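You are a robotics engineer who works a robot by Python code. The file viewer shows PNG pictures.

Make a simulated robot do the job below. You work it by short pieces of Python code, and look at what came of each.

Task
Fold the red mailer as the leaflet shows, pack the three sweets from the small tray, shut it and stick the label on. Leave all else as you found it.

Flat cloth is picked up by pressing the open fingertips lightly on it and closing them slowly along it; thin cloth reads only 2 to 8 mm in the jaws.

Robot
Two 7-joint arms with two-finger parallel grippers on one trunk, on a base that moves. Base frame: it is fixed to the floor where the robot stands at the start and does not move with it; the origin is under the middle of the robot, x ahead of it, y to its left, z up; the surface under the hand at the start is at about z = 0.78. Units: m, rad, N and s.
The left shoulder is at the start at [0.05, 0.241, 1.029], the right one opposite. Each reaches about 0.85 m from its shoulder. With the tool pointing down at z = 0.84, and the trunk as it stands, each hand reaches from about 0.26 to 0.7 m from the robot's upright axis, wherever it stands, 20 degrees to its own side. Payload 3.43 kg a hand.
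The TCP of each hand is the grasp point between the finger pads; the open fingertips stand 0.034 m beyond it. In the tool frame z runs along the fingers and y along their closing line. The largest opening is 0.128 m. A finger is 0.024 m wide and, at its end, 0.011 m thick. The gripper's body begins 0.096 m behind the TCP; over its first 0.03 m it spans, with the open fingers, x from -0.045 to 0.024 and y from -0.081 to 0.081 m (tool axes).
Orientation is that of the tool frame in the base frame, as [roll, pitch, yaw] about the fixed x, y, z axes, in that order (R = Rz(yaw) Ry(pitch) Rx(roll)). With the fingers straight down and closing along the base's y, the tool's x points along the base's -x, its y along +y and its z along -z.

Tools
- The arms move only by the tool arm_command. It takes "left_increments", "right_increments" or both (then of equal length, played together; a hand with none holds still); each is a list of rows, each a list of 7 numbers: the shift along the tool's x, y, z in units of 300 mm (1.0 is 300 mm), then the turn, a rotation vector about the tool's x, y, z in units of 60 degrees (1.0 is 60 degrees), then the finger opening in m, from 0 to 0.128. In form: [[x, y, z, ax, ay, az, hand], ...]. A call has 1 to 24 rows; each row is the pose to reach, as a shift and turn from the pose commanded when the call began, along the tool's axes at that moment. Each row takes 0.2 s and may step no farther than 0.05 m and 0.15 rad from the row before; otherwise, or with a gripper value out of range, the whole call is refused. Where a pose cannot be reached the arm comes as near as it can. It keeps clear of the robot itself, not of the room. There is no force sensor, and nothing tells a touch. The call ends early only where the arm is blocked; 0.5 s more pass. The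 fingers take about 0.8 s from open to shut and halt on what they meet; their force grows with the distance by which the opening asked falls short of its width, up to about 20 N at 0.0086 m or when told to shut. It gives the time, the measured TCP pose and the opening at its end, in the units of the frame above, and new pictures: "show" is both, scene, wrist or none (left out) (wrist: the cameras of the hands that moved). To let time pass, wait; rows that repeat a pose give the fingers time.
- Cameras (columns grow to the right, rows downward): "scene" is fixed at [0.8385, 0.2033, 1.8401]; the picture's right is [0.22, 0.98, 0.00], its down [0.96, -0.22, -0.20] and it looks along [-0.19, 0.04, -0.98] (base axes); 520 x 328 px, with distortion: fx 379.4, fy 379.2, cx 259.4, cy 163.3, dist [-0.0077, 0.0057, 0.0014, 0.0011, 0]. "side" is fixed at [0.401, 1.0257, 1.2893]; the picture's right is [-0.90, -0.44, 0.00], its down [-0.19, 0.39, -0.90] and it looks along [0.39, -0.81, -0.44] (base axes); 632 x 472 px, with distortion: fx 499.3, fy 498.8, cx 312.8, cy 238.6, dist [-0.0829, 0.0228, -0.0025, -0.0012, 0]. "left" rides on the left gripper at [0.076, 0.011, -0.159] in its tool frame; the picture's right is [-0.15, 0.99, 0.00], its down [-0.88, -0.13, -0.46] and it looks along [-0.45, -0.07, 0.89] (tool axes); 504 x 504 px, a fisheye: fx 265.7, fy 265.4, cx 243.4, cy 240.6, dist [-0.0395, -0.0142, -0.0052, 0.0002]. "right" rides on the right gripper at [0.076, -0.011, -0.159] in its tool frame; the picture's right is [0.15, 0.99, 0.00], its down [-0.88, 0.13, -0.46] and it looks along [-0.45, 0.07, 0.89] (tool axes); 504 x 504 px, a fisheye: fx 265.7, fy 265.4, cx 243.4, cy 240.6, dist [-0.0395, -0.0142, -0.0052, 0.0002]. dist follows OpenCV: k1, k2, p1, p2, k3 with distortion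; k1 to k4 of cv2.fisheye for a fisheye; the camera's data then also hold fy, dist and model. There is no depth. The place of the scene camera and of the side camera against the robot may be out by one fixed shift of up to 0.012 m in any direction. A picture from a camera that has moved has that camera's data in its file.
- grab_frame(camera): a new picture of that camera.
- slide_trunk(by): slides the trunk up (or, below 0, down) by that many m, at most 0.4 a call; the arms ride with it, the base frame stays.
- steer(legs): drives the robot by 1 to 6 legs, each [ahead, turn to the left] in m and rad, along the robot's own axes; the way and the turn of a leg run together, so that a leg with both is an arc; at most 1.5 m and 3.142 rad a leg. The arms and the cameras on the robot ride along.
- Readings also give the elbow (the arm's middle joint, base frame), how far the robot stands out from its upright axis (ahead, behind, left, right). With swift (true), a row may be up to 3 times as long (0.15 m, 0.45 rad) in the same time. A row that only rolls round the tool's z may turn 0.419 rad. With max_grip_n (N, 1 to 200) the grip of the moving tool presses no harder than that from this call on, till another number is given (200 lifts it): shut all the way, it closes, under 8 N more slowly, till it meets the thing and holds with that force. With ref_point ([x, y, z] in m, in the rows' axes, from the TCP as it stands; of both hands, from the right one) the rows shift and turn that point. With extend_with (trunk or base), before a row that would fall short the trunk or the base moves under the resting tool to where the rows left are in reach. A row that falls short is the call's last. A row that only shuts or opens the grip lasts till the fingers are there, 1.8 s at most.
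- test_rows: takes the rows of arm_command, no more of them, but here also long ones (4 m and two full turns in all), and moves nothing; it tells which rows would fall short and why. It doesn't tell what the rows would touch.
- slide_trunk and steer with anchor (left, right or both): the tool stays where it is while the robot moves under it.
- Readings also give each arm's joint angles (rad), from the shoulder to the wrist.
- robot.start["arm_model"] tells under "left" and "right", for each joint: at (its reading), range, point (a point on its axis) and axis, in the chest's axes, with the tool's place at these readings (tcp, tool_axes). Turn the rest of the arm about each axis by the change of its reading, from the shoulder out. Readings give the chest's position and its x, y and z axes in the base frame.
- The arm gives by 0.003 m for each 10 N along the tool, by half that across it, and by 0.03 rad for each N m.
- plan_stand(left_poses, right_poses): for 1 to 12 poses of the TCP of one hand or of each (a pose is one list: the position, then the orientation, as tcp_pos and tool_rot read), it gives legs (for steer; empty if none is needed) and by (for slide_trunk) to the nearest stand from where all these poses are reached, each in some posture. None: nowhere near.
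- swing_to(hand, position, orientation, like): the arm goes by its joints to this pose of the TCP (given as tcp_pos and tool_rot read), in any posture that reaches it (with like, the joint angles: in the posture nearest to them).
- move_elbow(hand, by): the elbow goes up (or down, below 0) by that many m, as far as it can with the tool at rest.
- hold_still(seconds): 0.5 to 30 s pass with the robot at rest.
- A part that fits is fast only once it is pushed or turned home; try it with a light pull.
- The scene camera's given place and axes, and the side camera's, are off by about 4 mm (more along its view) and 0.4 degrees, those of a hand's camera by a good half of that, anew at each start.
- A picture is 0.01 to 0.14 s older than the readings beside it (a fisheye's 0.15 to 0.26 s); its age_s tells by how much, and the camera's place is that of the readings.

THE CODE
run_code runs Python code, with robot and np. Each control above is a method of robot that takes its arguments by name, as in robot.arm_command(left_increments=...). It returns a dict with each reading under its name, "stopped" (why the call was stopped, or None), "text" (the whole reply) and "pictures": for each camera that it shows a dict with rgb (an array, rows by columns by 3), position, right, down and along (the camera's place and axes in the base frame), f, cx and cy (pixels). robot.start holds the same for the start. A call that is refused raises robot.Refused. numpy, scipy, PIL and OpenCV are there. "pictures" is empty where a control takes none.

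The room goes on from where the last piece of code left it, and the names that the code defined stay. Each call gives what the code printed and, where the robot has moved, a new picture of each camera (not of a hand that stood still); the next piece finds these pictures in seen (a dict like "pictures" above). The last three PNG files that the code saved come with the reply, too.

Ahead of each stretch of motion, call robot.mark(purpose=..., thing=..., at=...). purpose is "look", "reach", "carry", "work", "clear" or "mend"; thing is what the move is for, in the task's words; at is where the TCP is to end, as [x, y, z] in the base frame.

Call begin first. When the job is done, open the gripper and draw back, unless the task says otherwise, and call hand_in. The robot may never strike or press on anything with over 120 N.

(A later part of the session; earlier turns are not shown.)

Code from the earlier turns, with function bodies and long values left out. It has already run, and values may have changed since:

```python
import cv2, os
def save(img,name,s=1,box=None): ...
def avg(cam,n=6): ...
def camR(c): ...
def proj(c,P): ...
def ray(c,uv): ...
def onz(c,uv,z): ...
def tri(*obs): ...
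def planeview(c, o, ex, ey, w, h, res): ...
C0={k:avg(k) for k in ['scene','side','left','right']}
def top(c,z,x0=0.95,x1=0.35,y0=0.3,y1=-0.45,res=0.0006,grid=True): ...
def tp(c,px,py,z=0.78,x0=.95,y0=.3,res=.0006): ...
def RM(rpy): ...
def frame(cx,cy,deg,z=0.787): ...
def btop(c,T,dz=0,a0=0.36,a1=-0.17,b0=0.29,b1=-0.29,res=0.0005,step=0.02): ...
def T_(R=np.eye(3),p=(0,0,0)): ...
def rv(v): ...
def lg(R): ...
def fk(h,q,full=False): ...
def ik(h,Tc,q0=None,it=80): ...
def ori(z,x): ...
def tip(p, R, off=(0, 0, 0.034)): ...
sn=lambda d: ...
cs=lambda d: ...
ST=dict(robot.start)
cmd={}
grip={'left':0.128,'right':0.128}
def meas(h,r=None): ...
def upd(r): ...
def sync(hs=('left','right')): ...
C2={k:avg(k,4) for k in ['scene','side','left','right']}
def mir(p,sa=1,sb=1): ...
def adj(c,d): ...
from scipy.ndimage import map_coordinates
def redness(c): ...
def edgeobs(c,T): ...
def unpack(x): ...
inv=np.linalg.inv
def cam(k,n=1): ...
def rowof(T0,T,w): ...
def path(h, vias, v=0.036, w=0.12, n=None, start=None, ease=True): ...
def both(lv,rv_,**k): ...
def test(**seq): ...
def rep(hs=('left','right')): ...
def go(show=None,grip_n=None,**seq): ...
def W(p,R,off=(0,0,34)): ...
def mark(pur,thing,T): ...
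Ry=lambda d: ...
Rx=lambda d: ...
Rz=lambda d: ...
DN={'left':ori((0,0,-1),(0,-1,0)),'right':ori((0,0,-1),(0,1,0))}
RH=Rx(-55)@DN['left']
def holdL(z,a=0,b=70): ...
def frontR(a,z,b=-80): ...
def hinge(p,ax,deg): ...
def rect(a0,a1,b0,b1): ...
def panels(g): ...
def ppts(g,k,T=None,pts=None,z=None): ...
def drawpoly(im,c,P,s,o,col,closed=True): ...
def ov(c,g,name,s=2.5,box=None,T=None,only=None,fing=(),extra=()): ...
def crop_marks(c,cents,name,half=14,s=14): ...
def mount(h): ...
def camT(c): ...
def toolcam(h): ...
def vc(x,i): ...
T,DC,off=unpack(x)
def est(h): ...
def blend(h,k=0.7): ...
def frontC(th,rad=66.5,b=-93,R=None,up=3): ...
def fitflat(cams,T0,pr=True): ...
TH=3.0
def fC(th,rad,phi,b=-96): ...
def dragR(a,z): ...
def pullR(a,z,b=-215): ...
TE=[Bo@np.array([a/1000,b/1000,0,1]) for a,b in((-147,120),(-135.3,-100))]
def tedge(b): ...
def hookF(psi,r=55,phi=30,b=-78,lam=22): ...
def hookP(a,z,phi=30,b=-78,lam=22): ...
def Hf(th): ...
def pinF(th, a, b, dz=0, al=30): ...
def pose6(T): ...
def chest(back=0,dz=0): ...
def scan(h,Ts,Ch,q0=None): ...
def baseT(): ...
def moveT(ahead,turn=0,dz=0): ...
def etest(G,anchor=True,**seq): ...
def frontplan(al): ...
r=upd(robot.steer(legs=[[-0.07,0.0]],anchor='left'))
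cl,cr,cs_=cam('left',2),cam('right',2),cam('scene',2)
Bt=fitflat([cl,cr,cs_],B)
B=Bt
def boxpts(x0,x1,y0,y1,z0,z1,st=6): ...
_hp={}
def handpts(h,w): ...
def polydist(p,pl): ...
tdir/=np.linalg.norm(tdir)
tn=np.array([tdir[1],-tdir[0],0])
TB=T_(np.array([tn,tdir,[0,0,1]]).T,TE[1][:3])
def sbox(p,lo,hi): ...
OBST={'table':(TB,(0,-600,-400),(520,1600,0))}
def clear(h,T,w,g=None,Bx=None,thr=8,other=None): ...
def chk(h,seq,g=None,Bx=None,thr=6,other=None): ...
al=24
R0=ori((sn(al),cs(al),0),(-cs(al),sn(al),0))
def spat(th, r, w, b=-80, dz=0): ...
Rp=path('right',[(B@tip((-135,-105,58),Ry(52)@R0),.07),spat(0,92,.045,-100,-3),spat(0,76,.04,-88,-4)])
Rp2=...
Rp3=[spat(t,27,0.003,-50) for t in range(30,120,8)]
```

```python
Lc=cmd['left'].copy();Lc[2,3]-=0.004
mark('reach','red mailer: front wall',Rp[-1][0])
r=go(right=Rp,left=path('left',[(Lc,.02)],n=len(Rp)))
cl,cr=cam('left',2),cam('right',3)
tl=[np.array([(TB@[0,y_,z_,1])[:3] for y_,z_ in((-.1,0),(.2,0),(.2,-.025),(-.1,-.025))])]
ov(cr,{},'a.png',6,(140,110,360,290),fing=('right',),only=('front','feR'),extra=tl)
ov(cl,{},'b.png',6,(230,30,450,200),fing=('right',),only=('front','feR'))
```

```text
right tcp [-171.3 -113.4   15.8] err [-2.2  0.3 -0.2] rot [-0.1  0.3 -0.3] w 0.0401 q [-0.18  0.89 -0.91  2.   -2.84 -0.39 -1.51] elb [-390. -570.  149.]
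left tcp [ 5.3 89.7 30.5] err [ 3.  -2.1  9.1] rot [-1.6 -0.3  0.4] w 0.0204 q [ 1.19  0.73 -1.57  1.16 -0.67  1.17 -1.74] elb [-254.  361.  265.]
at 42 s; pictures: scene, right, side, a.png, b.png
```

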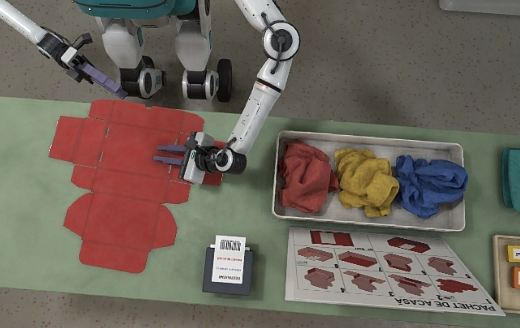

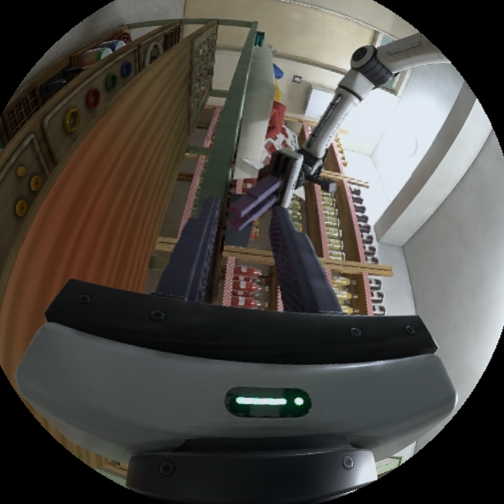

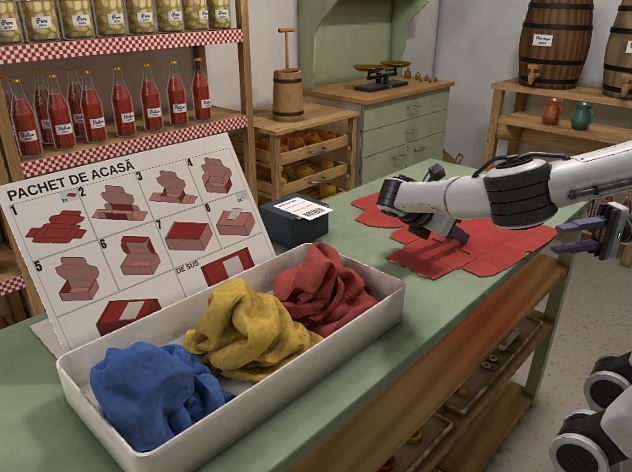

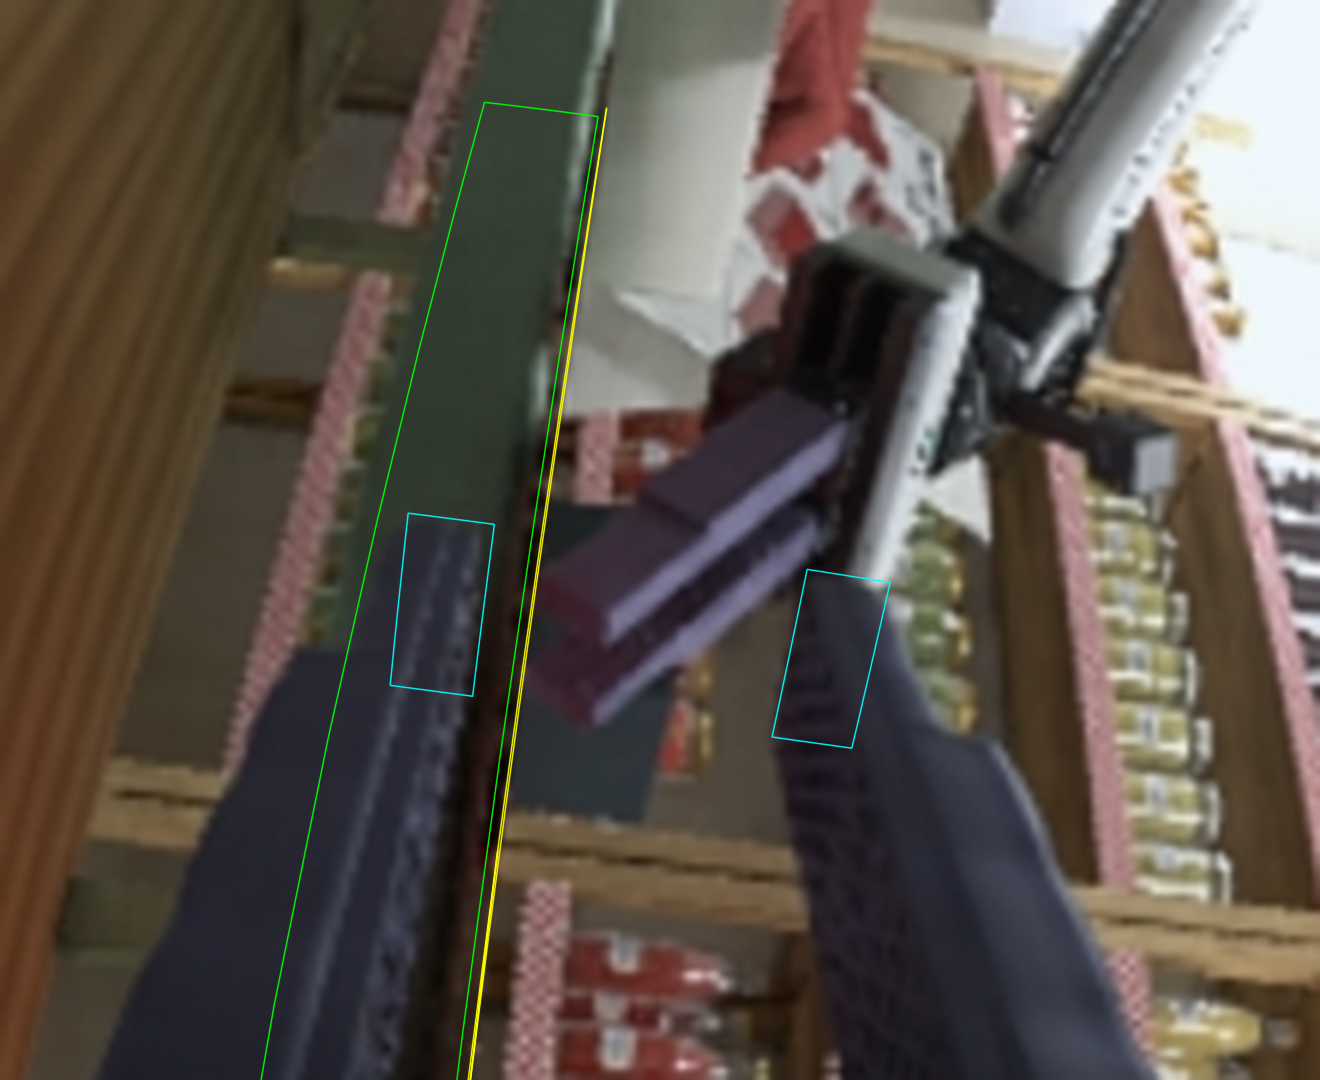

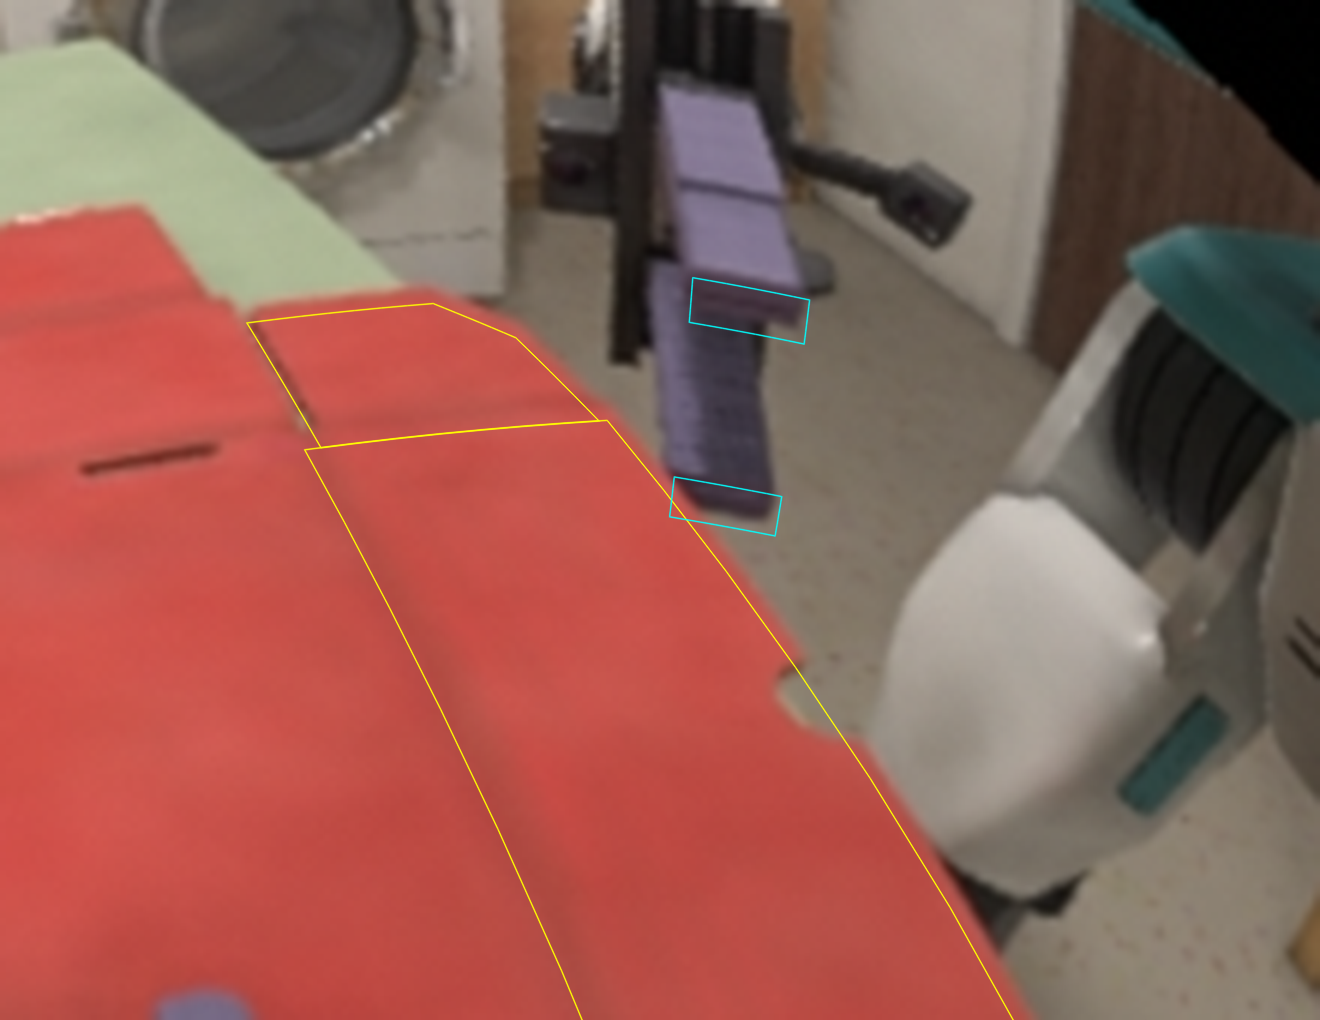

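```python
blend('right',0.7)
Rp2=[spat(0,68,.04,-84,-5.5),spat(0,60.5,.04,-80,-5),spat(0,60,.04,-80,-1),spat(7,60,.04),spat(14,58,.036),spat(21,47,.03,-70),spat(28,35,.022,-58),spat(34,28,.012,-50),spat(39,27,.003,-50)]
Rp2+=[(spat(42,27,.003,-50)[0],0.0)]
mark('work','red mailer: fold the front wall up',Rp2[-1][0])
r=go(right=Rp2)
cl,cr=cam('left',2),cam('right',2)
ov(cl,{'front':42},'b.png',3,(0,0,504,340),fing=('right',))
```

```text
blend right [-2.   0.5 -0.7]
right tcp [-105.5  -76.7   36.2] err [ 1.3 -1.   0.1] rot [ 0.1 -0.   0. ] w 0.0 q [ 0.36  0.93 -1.14  2.1  -2.15  0.09 -1.18] elb [-290. -557.  169.]
at 44 s; pictures: scene, right, side, b.png
```

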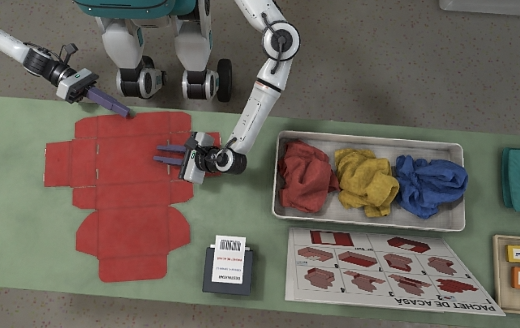

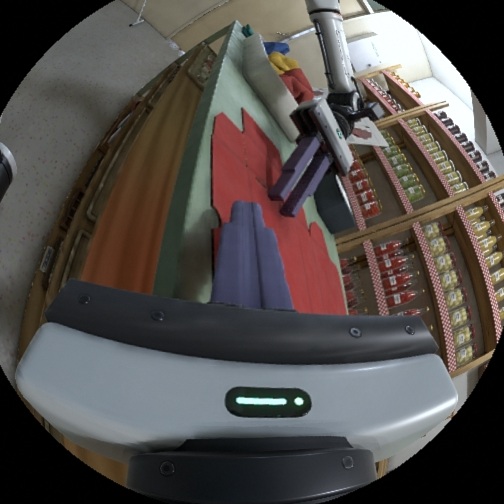

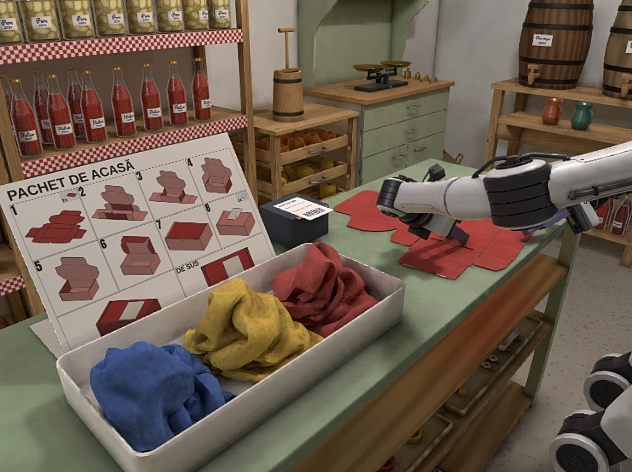

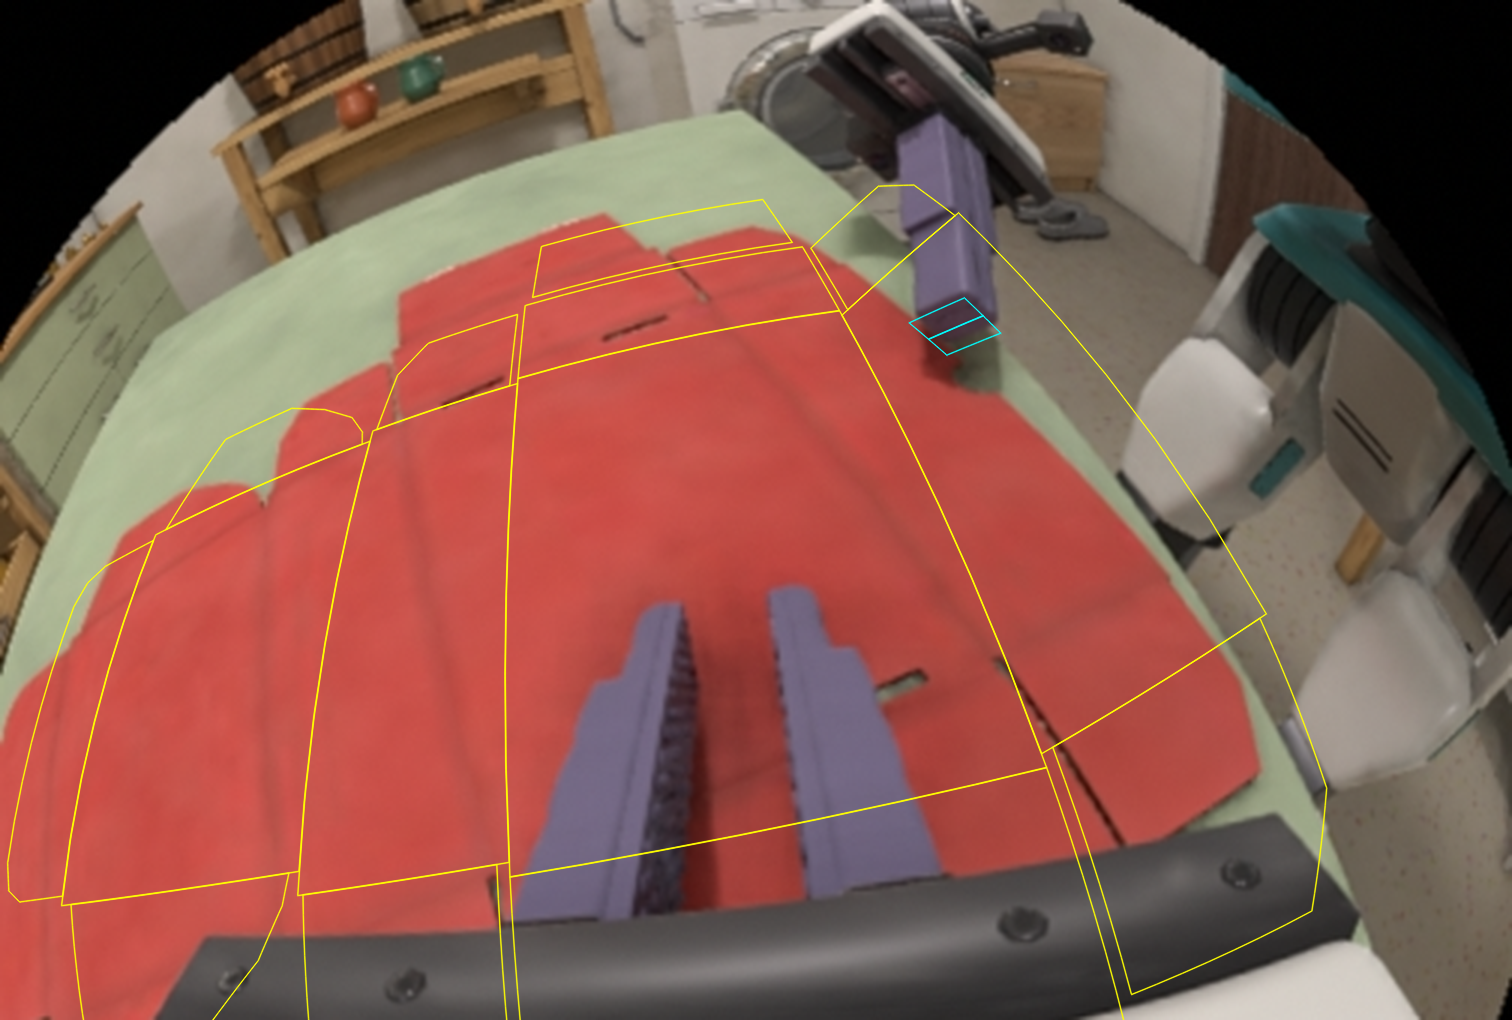

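```python
cs_=cam('scene',3)
def coarse(c,T0):
    m=((redness(c)>45)).astype(np.float32);best=None
    pts=np.vstack([np.array([(a,b) for a in np.arange(-137,333,7) for b in np.arange(-250,251,7)])]).astype(float)
    ins=np.zeros(len(pts),bool)
    for k,(M,pl) in panels({}).items(): ins|=polydist(pts,pl)<3.6*(k[0]=='i')+1e-9
    P=np.c_[pts[ins]/1000,np.full(ins.sum(),.003),np.ones(ins.sum())];mb=cv2.GaussianBlur(m,(0,0),1.5)
    from scipy.optimize import minimize
    def f(y):
        uv=proj(c,(P@(T0@T_(Rz(y[2]),(y[0]/1000,y[1]/1000,0))).T)[:,:3]);return -map_coordinates(mb,[uv[:,1],uv[:,0]],order=1).mean()
    y=minimize(f,[0,0,0],method='Nelder-Mead',options=dict(initial_simplex=np.vstack([np.zeros(3),np.diag([15,15,4])]))).x
    print('coarse',np.round(y,1));return T0@T_(Rz(y[2]),(y[0]/1000,y[1]/1000,0))
B=coarse(cs_,B@T_(Rz(12),(.03,0,0)));B=fitflat([cl,cs_],B)
print(np.degrees(np.arctan2(B[1,0],B[0,0])),np.degrees(np.arctan2(TB[1,0],TB[0,0])),[ (b,round(tedge(b))) for b in(200,100,0,-100,-200)])
rep()
save(btop(cs_,B,0.003,0.40,-0.2,0.42,-0.33,0.0006),'a.png')
```

```text
coarse [-2.4 -9.9  1.4]
n [41, 110] shift [-1.5 -0.4] yaw 0.03 [ 0.   0.6  1.2  0.4 -0.2 -0.  -0.  -0.1 -0.1 -0.3  0.1  0. ]
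-9.300257210382215 -17.60927411051838 [(200, -133), (100, -148), (0, -162), (-100, -177), (-200, -191)]
left tcp [  0.9 103.4  30.5] err [ 2.4 -2.5  9.1] rot [-1.8  0.1  0.3] w 0.0204 q [ 1.19  0.73 -1.57  1.16 -0.66  1.17 -1.74] elb [-187.  424.  263.]
right tcp [-145.5  -33.    36.2] err [ 1.  -1.3  0.1] rot [ 0.1 -0.   0. ] w 0.0 q [ 0.36  0.93 -1.14  2.1  -2.15  0.09 -1.18] elb [-436. -458.  169.]
at 44 s; pictures: a.png
```

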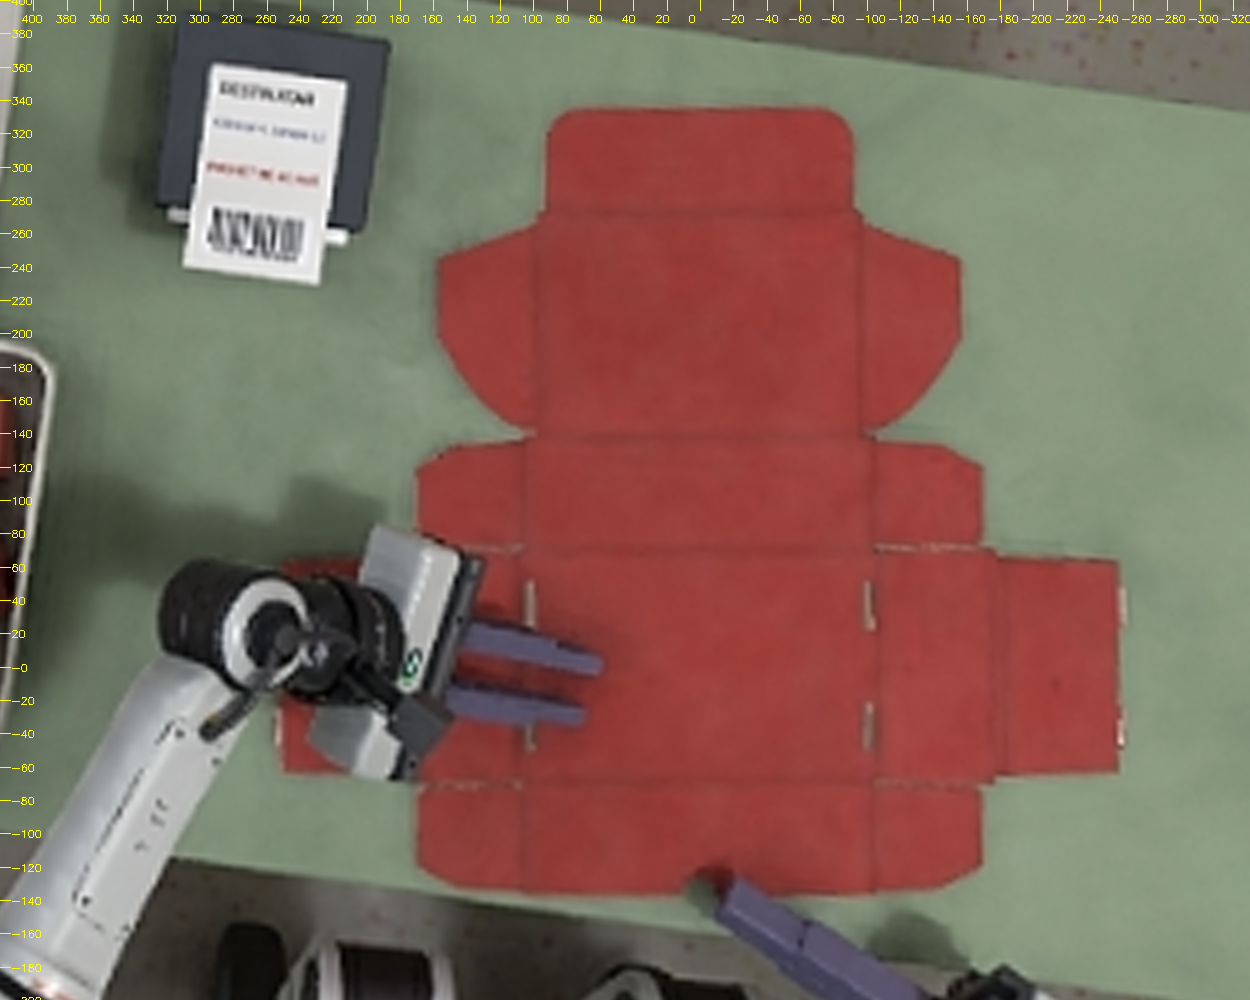

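```python
Sc,Sd=adj(C0['scene'],DC['scene']),adj(C0['side'],DC['side'])
s3=lambda u,v:((u+.5)/3-.5,(v+.5)/3-.5); s9=lambda u,v:(240+(u+.5)/9-.5,180+(v+.5)/9-.5)
tt=lambda p:np.round((inv(TB)@np.r_[p,1])[:3]*1000)
LAB={}
for k,a,b in(('lab nr',(648,706),(845,270)),('lab nl',(739,711),(630,365)),('lab fl',(727,851),(300,235)),('lab fr',(635,846),(515,153)),('disp nr',(618,742),(800,222)),('disp nl',(760,752),(470,355)),('disp fl',(750,885),(175,240)),('disp fr',(608,875),(500,118))):
    p,e=tri((Sc,s3(*a)),(Sd,s9(*b)));LAB[k]=p;print(k,np.round(p,4),tt(p),e)
for k,a,b in(('tray nr',(840,394),(405,283)),('tray fr',(820,645),(317,242)),('tray fl',(1392,688),(57,360)),('leaf top r',(857,900),(227,133))):
    p,e=tri((Sc,s3(*a)),(Sd,b));print(k,np.round(p,4),tt(p),e)
for k,a in(('leaf bot r',(868,683)),('leaf bot l',(1325,712)),('table back',(400,885)),('small tray nr',(1480,708))): print(k,tt(onz(Sc,s3(*a),0.781)))
print('blank',tt(B[:3,3]),'robot',tt(baseT()[:3,3]))
Rr=adj(C2['right'],DC['right']);print('right end',tt(onz(Rr,(133,86),0.781)),tt(onz(Rr,(123,200),0.781)))
```

```text
lab nr [0.8137 0.0905 0.8581] [354. 353.  77.] [array([-0.4, -0.5]), array([-0.8,  0.1])]
lab nl [0.8354 0.1651 0.8584] [352. 430.  78.] [array([-0.4, -0.5]), array([-0.8,  0. ])]
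lab fl [0.9444 0.1304 0.8588] [466. 430.  78.] [array([-0.4, -0.5]), array([-0.7, -0. ])]
lab fr [0.9231 0.0564 0.8582] [468. 353.  77.] [array([-0.5, -0.6]), array([-0.9,  0. ])]
disp nr [0.8384 0.0598 0.8551] [387. 331.  74.] [array([-0.1, -0.2]), array([-0.2,  0. ])]
disp nl [0.8725 0.1749 0.8577] [384. 451.  77.] [array([-0.4, -0.5]), array([-0.8,  0. ])]
disp fl [0.9745 0.1424 0.8566] [491. 451.  76.] [array([-0.7, -0.8]), array([-1.1, -0. ])]
disp fr [0.9412 0.0297 0.8557] [494. 333.  75.] [array([-0.4, -0.5]), array([-0.7,  0. ])]
tray nr [0.5824 0.3155 0.853 ] [ 65. 497.  72.] [array([-0.2, -0.3]), array([-0.5,  0.1])]
tray fr [0.7896 0.2421 0.8514] [285. 490.  71.] [array([-2.2, -2.7]), array([-4.7,  0.1])]
tray fl [0.942 0.713 0.853] [288. 985.  72.] [array([-0.8, -0.4]), array([-1.6, -0.2])]
leaf top r [0.981  0.2242 1.0411] [473. 531. 260.] [array([1.2, 1.2]), array([1.7, 0.2])]
leaf bot r [318. 545.   0.]
leaf bot l [311. 963.   0.]
table back [529. 140.   0.]
small tray nr [ 296. 1104.    0.]
blank [161.  85.   0.] robot [-348.   39. -781.]
right end [   3. -362.    0.] [ 204. -361.    0.]
at 44 s; pictures: none, as the robot has not moved
```

```python
OBST={'table':(TB,(0,-361,-30),(530,1600,0)),'disp':(TB,(350,331,0),(495,452,78)),'tray':(TB,(55,490,0),(292,990,105)),'leaflet':(TB,(330,525,0),(485,970,262))}
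wF=0.11;RP=Ry(3.5)@Rx(40)@DN['right']
def pullR(a,b,z,yaw=0): return (W((a,b,z),Rz(yaw)@RP,(-12,wF*500,33.5)),wF)
c0=cmd['right'].copy();c0[2,3]+=0.025
Rp=path('right',[(W((-60,-75,75),Ry(-12)@Rx(52)@DN['right']),.04),pullR(125,-126,32),pullR(142,-130,8),pullR(142,-130,-3)])
Lp=path('left',[(W((-5,105,55),Rz(-13)@RH,(-12,0,34)),.03)],n=6)
chk('right',Rp,{},other=Lp)
Rp2=[pullR(142-111*u,-130-10*u,-3,-14*u) for u in(.04,.13,.27,.43,.6,.76,.89,.97,1)]
test(left=Lp,right=Rp+Rp2)
```

```text
12 f+/table:-4 f+/wR:-1 f-/table:3.4 f-/oR:0.3
TEST 22 every row is in reach
at 44 s; pictures: scene, side
```

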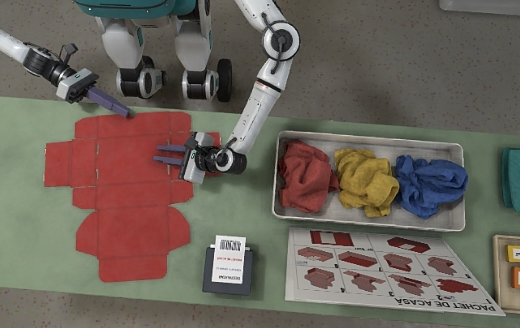

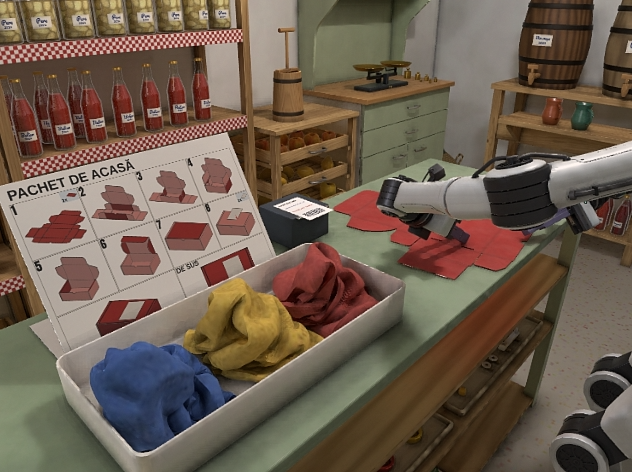

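```python
Rp=path('right',[(W((-60,-75,75),Ry(-12)@Rx(52)@DN['right']),.04),pullR(125,-131,32),pullR(141,-135,8),pullR(141,-135,-3)])
Rp2=[pullR(141-110*u,-135-8*u,-3,-14*u) for u in(.04,.13,.27,.43,.6,.76,.89,.97,1)]
mark('mend','red mailer: draw the front wall over the table edge',Rp2[-1][0])
r=go(left=Lp,right=Rp+Rp2)
cl,cr,cs_=cam('left',2),cam('right',2),cam('scene',2)
B=coarse(cs_,B@T_(Rz(-16),(-.055,.02,0)));B=fitflat([cl,cr,cs_],B)
print(np.degrees(np.arctan2(B[1,0],B[0,0])),tt(B[:3,3]),[ (b,round(tedge(b))) for b in(200,100,0,-50,-100,-200)])
```

```text
left tcp [  1.1 124.2  89.8] err [ 1.4 -1.2  5.4] rot [-1.1 -0.  -0.1] w 0.0304 q [ 1.29  0.88 -1.55  1.35 -0.69  1.13 -1.57] elb [-206.  464.  291.]
right tcp [ -20.6 -142.8   35.6] err [ 2.7 -0.6  1.9] rot [-0.2 -0.6  0. ] w 0.1101 q [ 1.05  0.78 -1.25  1.54 -1.37  1.04 -0.88] elb [-305. -446.  243.]
coarse [-2.1  0.6 -0.4]
n [34, 81, 73] shift [0.1 0.2] yaw -0.08 [ 1.1 -0.5  0.1 -0.  -0.5 -0.8  0.8 -0.1  0.7  0.9 -0.6  0.4  0.   0.1
 -0.1  0.2  0.1  0.2]
-25.75785096093618 [101.  98.   0.] [(200, -131), (100, -117), (0, -102), (-50, -95), (-100, -88), (-200, -74)]
at 49 s; pictures: scene, right, left, side
```

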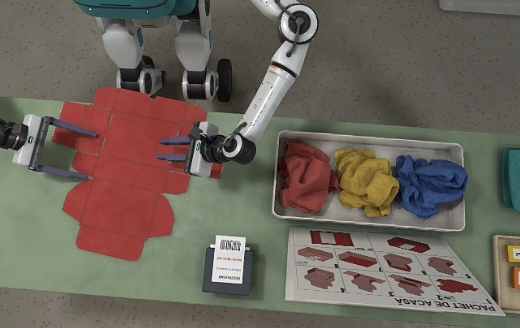

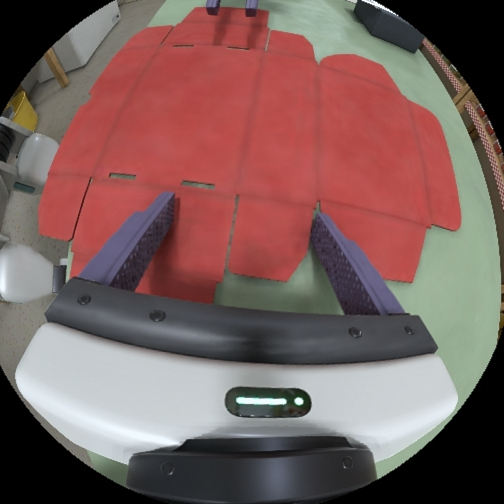

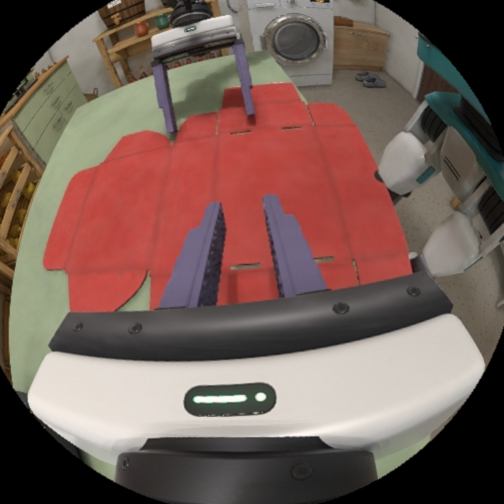

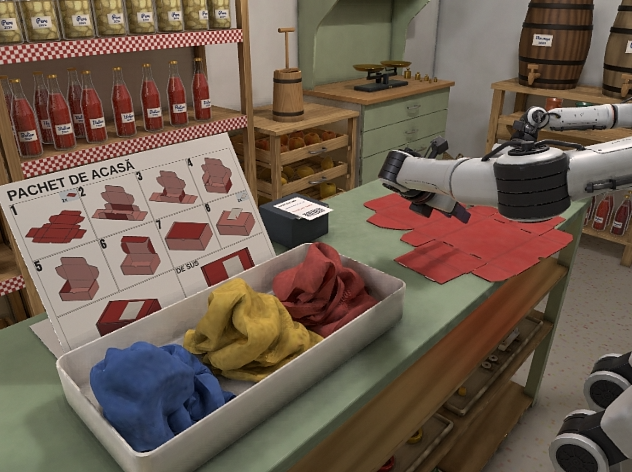

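```python
cmd['left']=est('left')
al=18;R0=ori((sn(al),cs(al),0),(-cs(al),sn(al),0))
def pinF(th,r=31,b=-48,dz=0): return B@Hf(th)@tip((-68.5-r,b,1.5+dz),R0,(-0.012,0,0.0335))
c0=cmd['right'].copy();c0[2,3]+=0.03
Rp=path('right',[(c0,.10),(B@tip((-100,-110,70),Ry(62)@R0),.06),(pinF(8,92,-82),.04),(pinF(0,78,-70),.036)])
chk('right',Rp,{},other=(cmd['left'],.03))
Rp1=path('right',[(pinF(0),.03)],start=Rp[-1],n=4)
chk('right',Rp1,{})
Rp3=[(pinF(t),0) for t in range(8,120,8)]
chk('right',Rp3,None,other=(cmd['left'],.03))
test(right=Rp+Rp1);test(right=Rp[1::2]+Rp1[-1:]+Rp3)
```

```text
3 f-/table:3.8
0 f-/table:4.6
1 f-/table:5.5
TEST 23 right hand would fall short: row 15, 16, 17, 18, 19, 20, 21, 22, 23 (row 15: the arm would meet the robot's body; short by 0.013 m and 0.122 rad; another posture of the arm reaches the last pose; with extend_with the robot looks for a place from which the rows are in reach)
TEST 24 right hand would fall short: row 8, 9, 10, 11 (row 8: the arm would meet the robot's body; short by 0.023 m and 0.209 rad; another posture of the arm reaches the last pose; with extend_with the robot looks for a place from which the rows are in reach)
at 49 s; pictures: scene, side
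```

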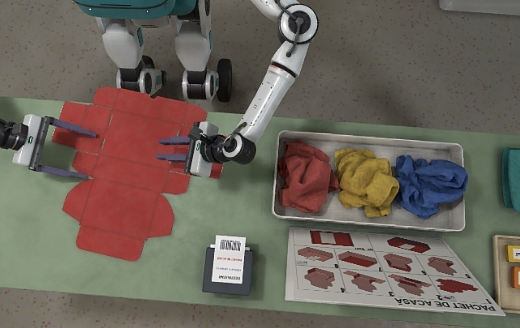

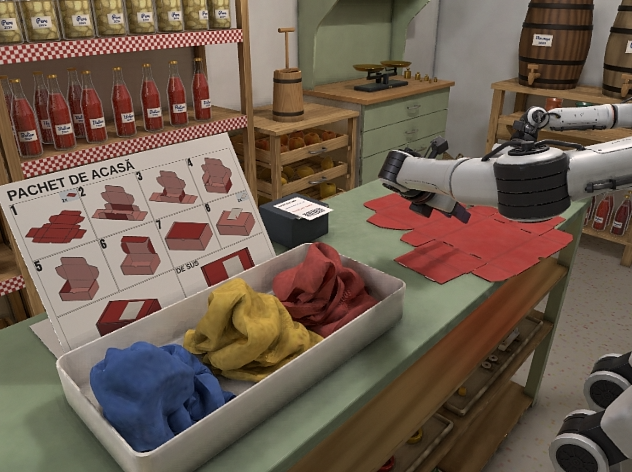

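```python
for al,r0,b0 in((18,62,-180),(14,58,-180),(14,75,-110),(10,74,-90)):
    R0=ori((sn(al),cs(al),0),(-cs(al),sn(al),0))
    Rp=path('right',[(c0,.10),(B@tip((-95,b0-5,70),Ry(62)@R0),.06),(pinF(8,r0+8,b0-8),.04),(pinF(0,r0,b0),.036)])
    print(al,r0,b0);chk('right',Rp,{},other=(cmd['left'],.03))
    Rp1=path('right',[(pinF(0),.03)],start=Rp[-1])
    Rp3=[(pinF(t),0) for t in range(8,120,8)]
    chk('right',Rp1+Rp3[3:],None)
    test(right=Rp+Rp1);test(right=Rp[1::2]+Rp1[-1:]+Rp3)
```

```text
18 62 -180
4 f-/table:3.8
TEST 24 right hand would fall short: row 17, 18, 19, 20, 21, 22, 23, 24 (row 17: joint 7 at its end (1 is at the shoulder); short by 0.008 m and 0.087 rad; another posture of the arm reaches the last pose; with extend_with the robot looks for a place from which the rows are in reach)
TEST 24 right hand would fall short: row 9, 10, 11 (row 9: joint 7 at its end (1 is at the shoulder); short by 0.015 m and 0.175 rad; another posture of the arm reaches the last pose; with extend_with the robot looks for a place from which the rows are in reach)
14 58 -180
4 f-/table:3.9
TEST 25 right hand would fall short: row 17, 18, 19, 20, 21, 22, 23, 24 (row 17: joint 7 at its end (1 is at the shoulder); short by 0.007 m and 0.087 rad; another posture of the arm reaches the last pose; with extend_with the robot looks for a place from which the rows are in reach)
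TEST 25 right hand would fall short: row 9, 10, 11, 12 (row 9: joint 7 at its end (1 is at the shoulder); short by 0.007 m and 0.07 rad; another posture of the arm reaches the last pose; with extend_with the robot looks for a place from which the rows are in reach)
14 75 -110
2 f-/table:3.9
TEST 23 right hand would fall short: row 18, 19, 20, 21, 22, 23 (row 18: joint 7 at its end (1 is at the shoulder); short by 0.009 m and 0.087 rad; another posture of the arm reaches the last pose; with extend_with the robot looks for a place from which the rows are in reach)
TEST 25 right hand would fall short: row 9, 10, 11, 12 (row 9: joint 7 at its end (1 is at the shoulder); short by 0.009 m and 0.105 rad; another posture of the arm reaches the last pose; with extend_with the robot looks for a place from which the rows are in reach)
10 74 -90
1 f-/table:3.9
TEST 22 right hand would fall short: row 18, 19, 20, 21, 22 (row 18: joint 7 at its end (1 is at the shoulder); short by 0.007 m and 0.087 rad; another posture of the arm reaches the last pose; with extend_with the robot looks for a place from which the rows are in reach)
TEST 25 right hand would fall short: row 9, 10, 11, 12 (row 9: joint 7 at its end (1 is at the shoulder); short by 0.007 m and 0.07 rad; another posture of the arm reaches the last pose; with extend_with the robot looks for a place from which the rows are in reach)
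at 49 s; pictures: scene, side
```

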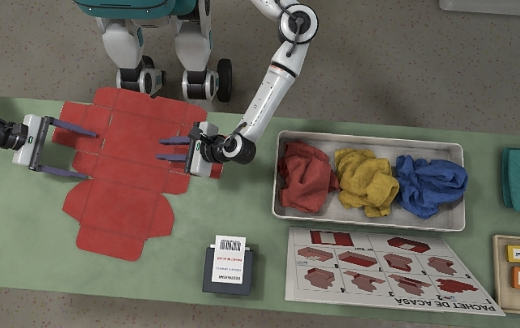

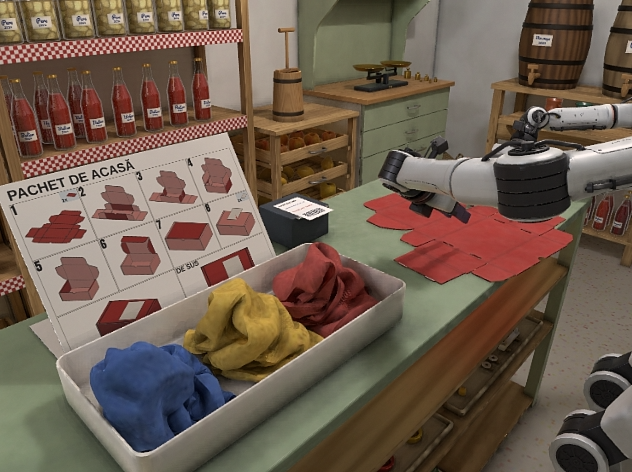

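```python
import io,contextlib
def qtest(**seq):
    with contextlib.redirect_stdout(io.StringIO()): r=test(**seq)
    return r['text']
ok=[]
for al in(14,18):
  R0=ori((sn(al),cs(al),0),(-cs(al),sn(al),0))
  for r0,b0 in((75,-110),(75,-80)):
    for th1,lean,a1,b1 in((62,0,-135,-105),(45,0,-160,-105),(62,15,-135,-105),(50,25,-150,-100),(70,30,-130,-80)):
        Rp=path('right',[(c0,.10),(B@tip((a1,b1,60),Ry(th1)@Rz(-lean)@R0),.06),(pinF(4,r0+10,b0-8),.04),(pinF(0,r0,b0),.036)])
        Rp1=path('right',[(pinF(0),.03)],start=Rp[-1])
        t=qtest(right=Rp+Rp1);print(al,r0,b0,th1,lean,len(Rp),t[:130])
```

```text
14 75 -110 62 0 20 right hand would fall short: row 18, 19, 20, 21, 22, 23 (row 18: joint 7 at its end (1 is at the shoulder); short by 0.009 m and 0
14 75 -110 45 0 19 right hand would fall short: row 17, 18, 19, 20, 21, 22 (row 17: joint 7 at its end (1 is at the shoulder); short by 0.01 m and 0.
14 75 -110 62 15 19 right hand would fall short: row 15, 16, 17, 18, 19, 20, 21, 22 (row 15: the arm would meet the robot's body; short by 0.011 m and
14 75 -110 50 25 19 right hand would fall short: row 8, 9, 10, 11, 12, 13, 14, 15, 16, 17, 18, 19, 20, 21 (row 8: joint 4 at its end (1 is at the shou
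14 75 -110 70 30 21 right hand would fall short: row 8, 9, 10, 11, 12, 13, 14, 15, 16, 17, 18, 19, 20, 21, 22, 23, 24 (row 8: joint 4 at its end (1 is
14 75 -80 62 0 20 right hand would fall short: row 17, 18, 19, 20, 21, 22 (row 17: the arm would meet the robot's body; short by 0.009 m and 0.105 r
14 75 -80 45 0 19 right hand would fall short: row 15, 16, 17, 18, 19, 20, 21 (row 15: the arm would meet the robot's body; short by 0.012 m and 0.1
14 75 -80 62 15 19 right hand would fall short: row 15, 16, 17, 18, 19, 20 (row 15: the arm would meet the robot's body; short by 0.01 m and 0.122 ra
14 75 -80 50 25 19 right hand would fall short: row 8, 9, 10, 11, 12, 13, 14, 15, 16, 17, 18, 19, 20, 21 (row 8: joint 4 at its end (1 is at the shou
14 75 -80 70 30 21 right hand would fall short: row 8, 9, 10, 11, 12, 13, 14, 15, 16, 17, 18, 19, 20, 21, 22, 23 (row 8: joint 4 at its end (1 is at 
18 75 -110 62 0 19 right hand would fall short: row 15, 16, 17, 18, 19, 20, 21, 22 (row 15: the arm would meet the robot's body; short by 0.008 m and
18 75 -110 45 0 19 right hand would fall short: row 15, 16, 17, 18, 19, 20, 21, 22 (row 15: the arm would meet the robot's body; short by 0.013 m and
18 75 -110 62 15 19 right hand would fall short: row 8, 9, 10, 15, 16, 17, 18, 19, 20, 21, 22 (row 8: joint 4 at its end (1 is at the shoulder); short
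18 75 -110 50 25 19 right hand would fall short: row 8, 9, 10, 11, 12, 13, 14, 15, 16, 17, 18, 19, 20, 21, 22 (row 8: joint 4 at its end (1 is at the 
18 75 -110 70 30 21 right hand would fall short: row 8, 9, 10, 11, 12, 13, 14, 15, 16, 17, 18, 19, 20, 21, 22, 23, 24 (row 8: joint 4 at its end (1 is
18 75 -80 62 0 19 right hand would fall short: row 15, 16, 17, 18, 19, 20, 21 (row 15: the arm would meet the robot's body; short by 0.011 m and 0.1
18 75 -80 45 0 19 right hand would fall short: row 15, 16, 17, 18, 19, 20, 21 (row 15: the arm would meet the robot's body; short by 0.012 m and 0.1
18 75 -80 62 15 19 right hand would fall short: row 8, 9, 10, 11, 12, 13, 14, 15, 16, 17, 18, 19, 20, 21 (row 8: joint 4 at its end (1 is at the shou
18 75 -80 50 25 19 right hand would fall short: row 7, 8, 9, 10, 11, 12, 13, 14, 15, 16, 17, 18, 19, 20, 21 (row 7: joint 4 at its end (1 is at the s
18 75 -80 70 30 21 right hand would fall short: row 8, 9, 10, 11, 12, 13, 14, 15, 16, 17, 18, 19, 20, 21, 22, 23 (row 8: joint 4 at its end (1 is at
at 49 s; pictures: scene, side
```

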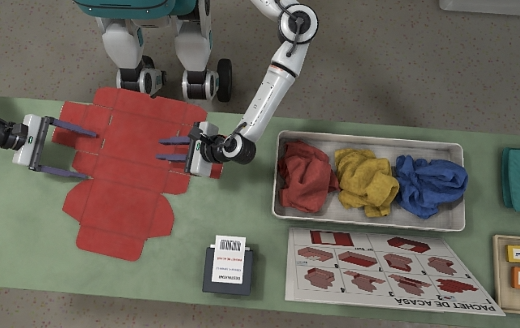

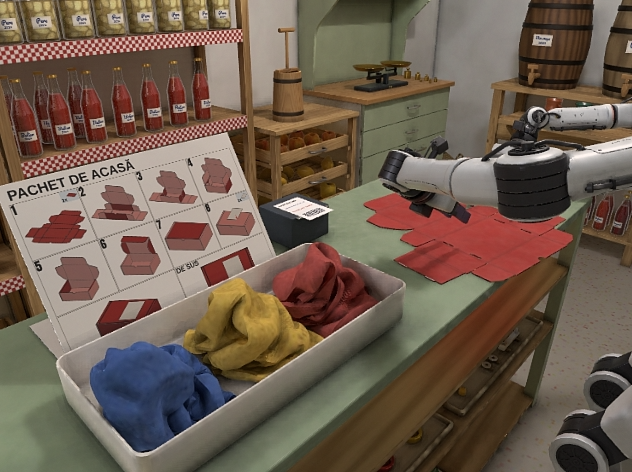

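```python
def jpath(h,T1,q1,w1,T0=None,q0=None,n=12,w0=None):
    Ch=chest();T0=cmd[h] if T0 is None else T0;w0=grip[h] if w0 is None else w0
    q0,e0=ik(h,inv(Ch)@T0,ST[h+'_joint angles'] if q0 is None else q0,12);q1,e1=ik(h,inv(Ch)@T1,q1,11)
    print('jpath',np.round(q0,2),np.round(q1,2),round(e0,4),round(e1,4))
    v=[(Ch@fk(h,q0+(q1-q0)*u),w0+(w1-w0)*u) for u in np.arange(1,n)/n]+[(T1,w1)]
    return v,q1
qL=[-0.18,0.89,-0.91,2.0,-2.84,-0.39,-1.51]
for al,r0,b0 in((14,78,-110),(18,78,-110),(18,62,-180),(14,60,-180),(22,66,-180)):
    R0=ori((sn(al),cs(al),0),(-cs(al),sn(al),0))
    v,q1=jpath('right',pinF(0,r0,b0),qL,.036,c0,n=5)
    Rp=path('right',[(c0,.10)]+v);chk('right',Rp,{},thr=3)
    Rp1=path('right',[(pinF(0),.03)],start=Rp[-1])
    print(al,r0,b0,len(Rp),qtest(right=Rp+Rp1)[:150])
print([np.round((inv(B)@T)[:3,3]*1000) for T,w in v])
```

```text
jpath [ 1.1   0.8  -1.24  1.58 -1.35  1.09 -0.83] [-0.08  1.01 -1.08  1.97 -2.86 -0.54 -1.47] 0.0 0.0
2 f-/table:-2.9 f-/oR:-0.9
3 f+/table:-14.9 f+/beR:1.8 f+/wR:1.8 f-/table:-14.8 f-/oR:-1.4 f-/iR:2.6
4 f+/table:-15 f+/beR:-0.9 f-/table:-15 f-/oR:-1.4 f-/iR:-1.3
5 f+/table:-14.9 f+/beR:-1 f-/table:-14.9 f-/iR:-1.5 body/table:-11 body/iR:-1.2
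6 f+/table:-15 f+/beR:-1.5 f-/table:-14.9 f-/iR:-1 body/table:-14.9 body/iR:-1.5
7 f+/table:-14.9 f+/beR:-1.5 f-/table:-14.5 body/table:-14.9 body/iR:-1.5
8 f+/table:-15 f+/beR:-0.4 f+/oR:-0.4 f+/iR:-1.4 f-/table:-6.9 body/table:-14.8 body/iR:-1.4
9 f+/table:-14.9 f+/oR:-1.2 f+/iR:-1.5 body/table:-15 body/iR:-1.4
10 f+/table:-15 f+/oR:-1.3 f+/iR:-1.4 body/table:-15 body/iR:-1.3
11 f+/table:-15 f+/oR:-1.3 f+/iR:-1.5 body/table:-14.9 body/iR:-1.1
12 f+/table:-15 f+/oR:-1.5 f+/iR:-1.4 body/table:-13.1 body/iR:-1.3
13 f+/table:-15 f+/feR:-1.3 f+/oR:-1.3 f+/iR:0.9 body/table:-1.7
14 f+/table:-13.9 f+/front:-0.1 f+/feR:-1.4 f+/oR:1.5
15 f+/front:-0.5 f+/feR:-1.5
14 78 -110 18 every row is in reach
jpath [ 1.1   0.8  -1.24  1.58 -1.35  1.09 -0.83] [-0.2   0.97 -0.98  1.99 -2.83 -0.51 -1.55] 0.0 0.0
2 f-/table:-2.3 f-/oR:-1.3
3 f+/table:-14.9 f+/beR:-1.5 f-/table:-14.9 f-/oR:-1.4
4 f+/table:-14.7 f+/beR:-1.4 f-/table:-15 f-/oR:-1.5 f-/iR:-1.5
5 f+/table:-15 f+/beR:-0.9 f-/table:-14.8 f-/iR:-1.5 body/table:-13.4 body/iR:-1.4
6 f+/table:-14.9 f+/beR:-1.4 f-/table:-14.9 f-/iR:-1.2 body/table:-14.9 body/iR:-1.4
7 f+/table:-14.9 f+/beR:-0.9 f+/oR:-0.6 f+/iR:0.2 f-/table:-14.2 body/table:-14.9 body/iR:-1.5
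8 f+/table:-14.9 f+/oR:-0.8 f+/iR:-1.5 f-/table:-3.2 body/table:-15 body/iR:-1.4
9 f+/table:-15 f+/oR:-0.7 f+/iR:-1.4 body/table:-14.9 body/iR:-1.5
10 f+/table:-14.9 f+/oR:-0.4 f+/iR:-1.4 body/table:-15 body/iR:-1.4
11 f+/table:-14.9 f+/oR:-1.4 f+/iR:-1.4 body/table:-14.5 body/iR:-1.3
12 f+/table:-14.9 f+/oR:-1.4 f+/iR:-1.4 body/table:-11.4 body/iR:-0.5
13 f+/table:-15 f+/feR:-1.1 f+/oR:-1.4
14 f+/table:-13.9 f+/front:2.7 f+/feR:-1.4
15 f+/front:-0.1 f+/feR:-1.5
18 78 -110 18 right hand would fall short: row 18 (row 18: the arm would meet the robot's body; short by 0.02 m and 0.052 rad; another posture of the arm reaches th
jpath [ 1.1   0.8  -1.24  1.58 -1.35  1.09 -0.83] [-0.23  1.15 -0.94  1.94 -2.81 -0.71 -1.47] 0.0 0.0
2 f-/table:2.1 f-/oR:-0.9
3 f+/table:-13.1 f-/table:-15 f-/oR:-1.5
4 f+/table:-14.7 f-/table:-14.8 f-/oR:-1 f-/iR:-1.5
5 f+/table:-15 f-/table:-14.9 f-/iR:-1.4 body/table:-5 body/iR:-0.1
6 f+/table:-15 f-/table:-15 f-/iR:-1.4 body/table:-14.8 body/iR:-1.3
7 f+/table:-15 f-/table:-14.2 body/table:-14.9 body/iR:0.1
8 f+/table:-15 f-/table:-8.8 body/table:-15 body/iR:0.2
9 f+/table:-15 f+/iR:-1.5 f-/table:1.9 body/table:-15
10 f+/table:-15 f+/iR:-1.5 body/table:-15
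11 f+/table:-15 f+/iR:-1.4 body/table:-15
12 f+/table:-14.9 f+/iR:-1.4 body/table:-14.4
13 f+/table:-15 f+/iR:-1.5 body/table:-11.4
14 f+/table:-14.9 f+/iR:-1.3
15 f+/table:-11.5 f+/feR:0.7 f+/oR:-1.2 f+/iR:-1.3
16 f+/feR:1.6
18 62 -180 19 every row is in reach
jpath [ 1.1   0.8  -1.24  1.58 -1.35  1.09 -0.83] [-0.1   1.17 -1.03  1.9  -2.86 -0.75 -1.38] 0.0 0.0
2 f-/table:2 f-/oR:-1
3 f+/table:-11.1 f-/table:-14.8 f-/oR:-1.3 f-/iR:2.2
4 f+/table:-15 f-/table:-14.8 f-/oR:-1 f-/iR:-1.4
5 f+/table:-15 f-/table:-15 f-/iR:-1.5 body/table:-1.6
6 f+/table:-14.9 f-/table:-15 f-/iR:-1 body/table:-14.9 body/iR:-1.5
7 f+/table:-14.9 f-/table:-14.9 body/table:-14.8 body/iR:0.6
8 f+/table:-15 f-/table:-14.2 body/table:-15 body/iR:1.1
9 f+/table:-14.8 f+/iR:1.5 f-/table:-4 body/table:-14.9
10 f+/table:-15 f+/iR:-1.5 body/table:-15
11 f+/table:-14.9 f+/iR:-1.5 body/table:-14.9
12 f+/table:-15 f+/iR:-1.5 body/table:-14.9
13 f+/table:-15 f+/iR:-1.4 body/table:-14.2
14 f+/table:-14.9 f+/oR:-0.1 f+/iR:-1.5 body/table:-4
15 f+/table:-6.9 f+/oR:-1.3 f+/iR:-1.3
16 f+/table:2.2
14 60 -180 19 every row is in reach
jpath [ 1.1   0.8  -1.24  1.58 -1.35  1.09 -0.83] [-0.36  1.11 -0.85  1.97 -2.76 -0.68 -1.56] 0.0 0.0
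2 f-/table:-3 f-/oR:-0.8
3 f+/table:-15 f+/beR:2.7 f-/table:-15 f-/oR:-1.4 f-/iR:-0.9
4 f+/table:-14.9 f-/table:-14.9 f-/oR:2.2 f-/iR:-1.4
5 f+/table:-14.9 f-/table:-14.7 f-/iR:-1.4 body/table:-15 body/iR:-1.5
6 f+/table:-14.9 f-/table:-14.9 body/table:-15 body/iR:-1.3
7 f+/table:-14.7 f-/table:-10.8 body/table:-15 body/iR:-1.5
8 f+/table:-14.9 f+/iR:-1.4 f-/table:1.8 body/table:-15 body/iR:-0.5
9 f+/table:-14.8 f+/iR:-1.4 body/table:-15 body/iR:0.8
10 f+/table:-15 f+/iR:-1.3 body/table:-15
11 f+/table:-14.8 f+/iR:-1.5 body/table:-15
12 f+/table:-14.9 f+/iR:-1.3 body/table:-6
13 f+/table:-15 f+/iR:-1.4
14 f+/table:-13.7 f+/feR:2.8
15 f+/feR:0
22 66 -180 18 every row is in reach
[array([  91., -163.,  -14.]), array([  75., -184.,  -59.]), array([  28., -200.,  -69.]), array([ -51., -205.,  -48.]), array([-158., -207.,    1.])]
at 49 s; pictures: scene, side
```

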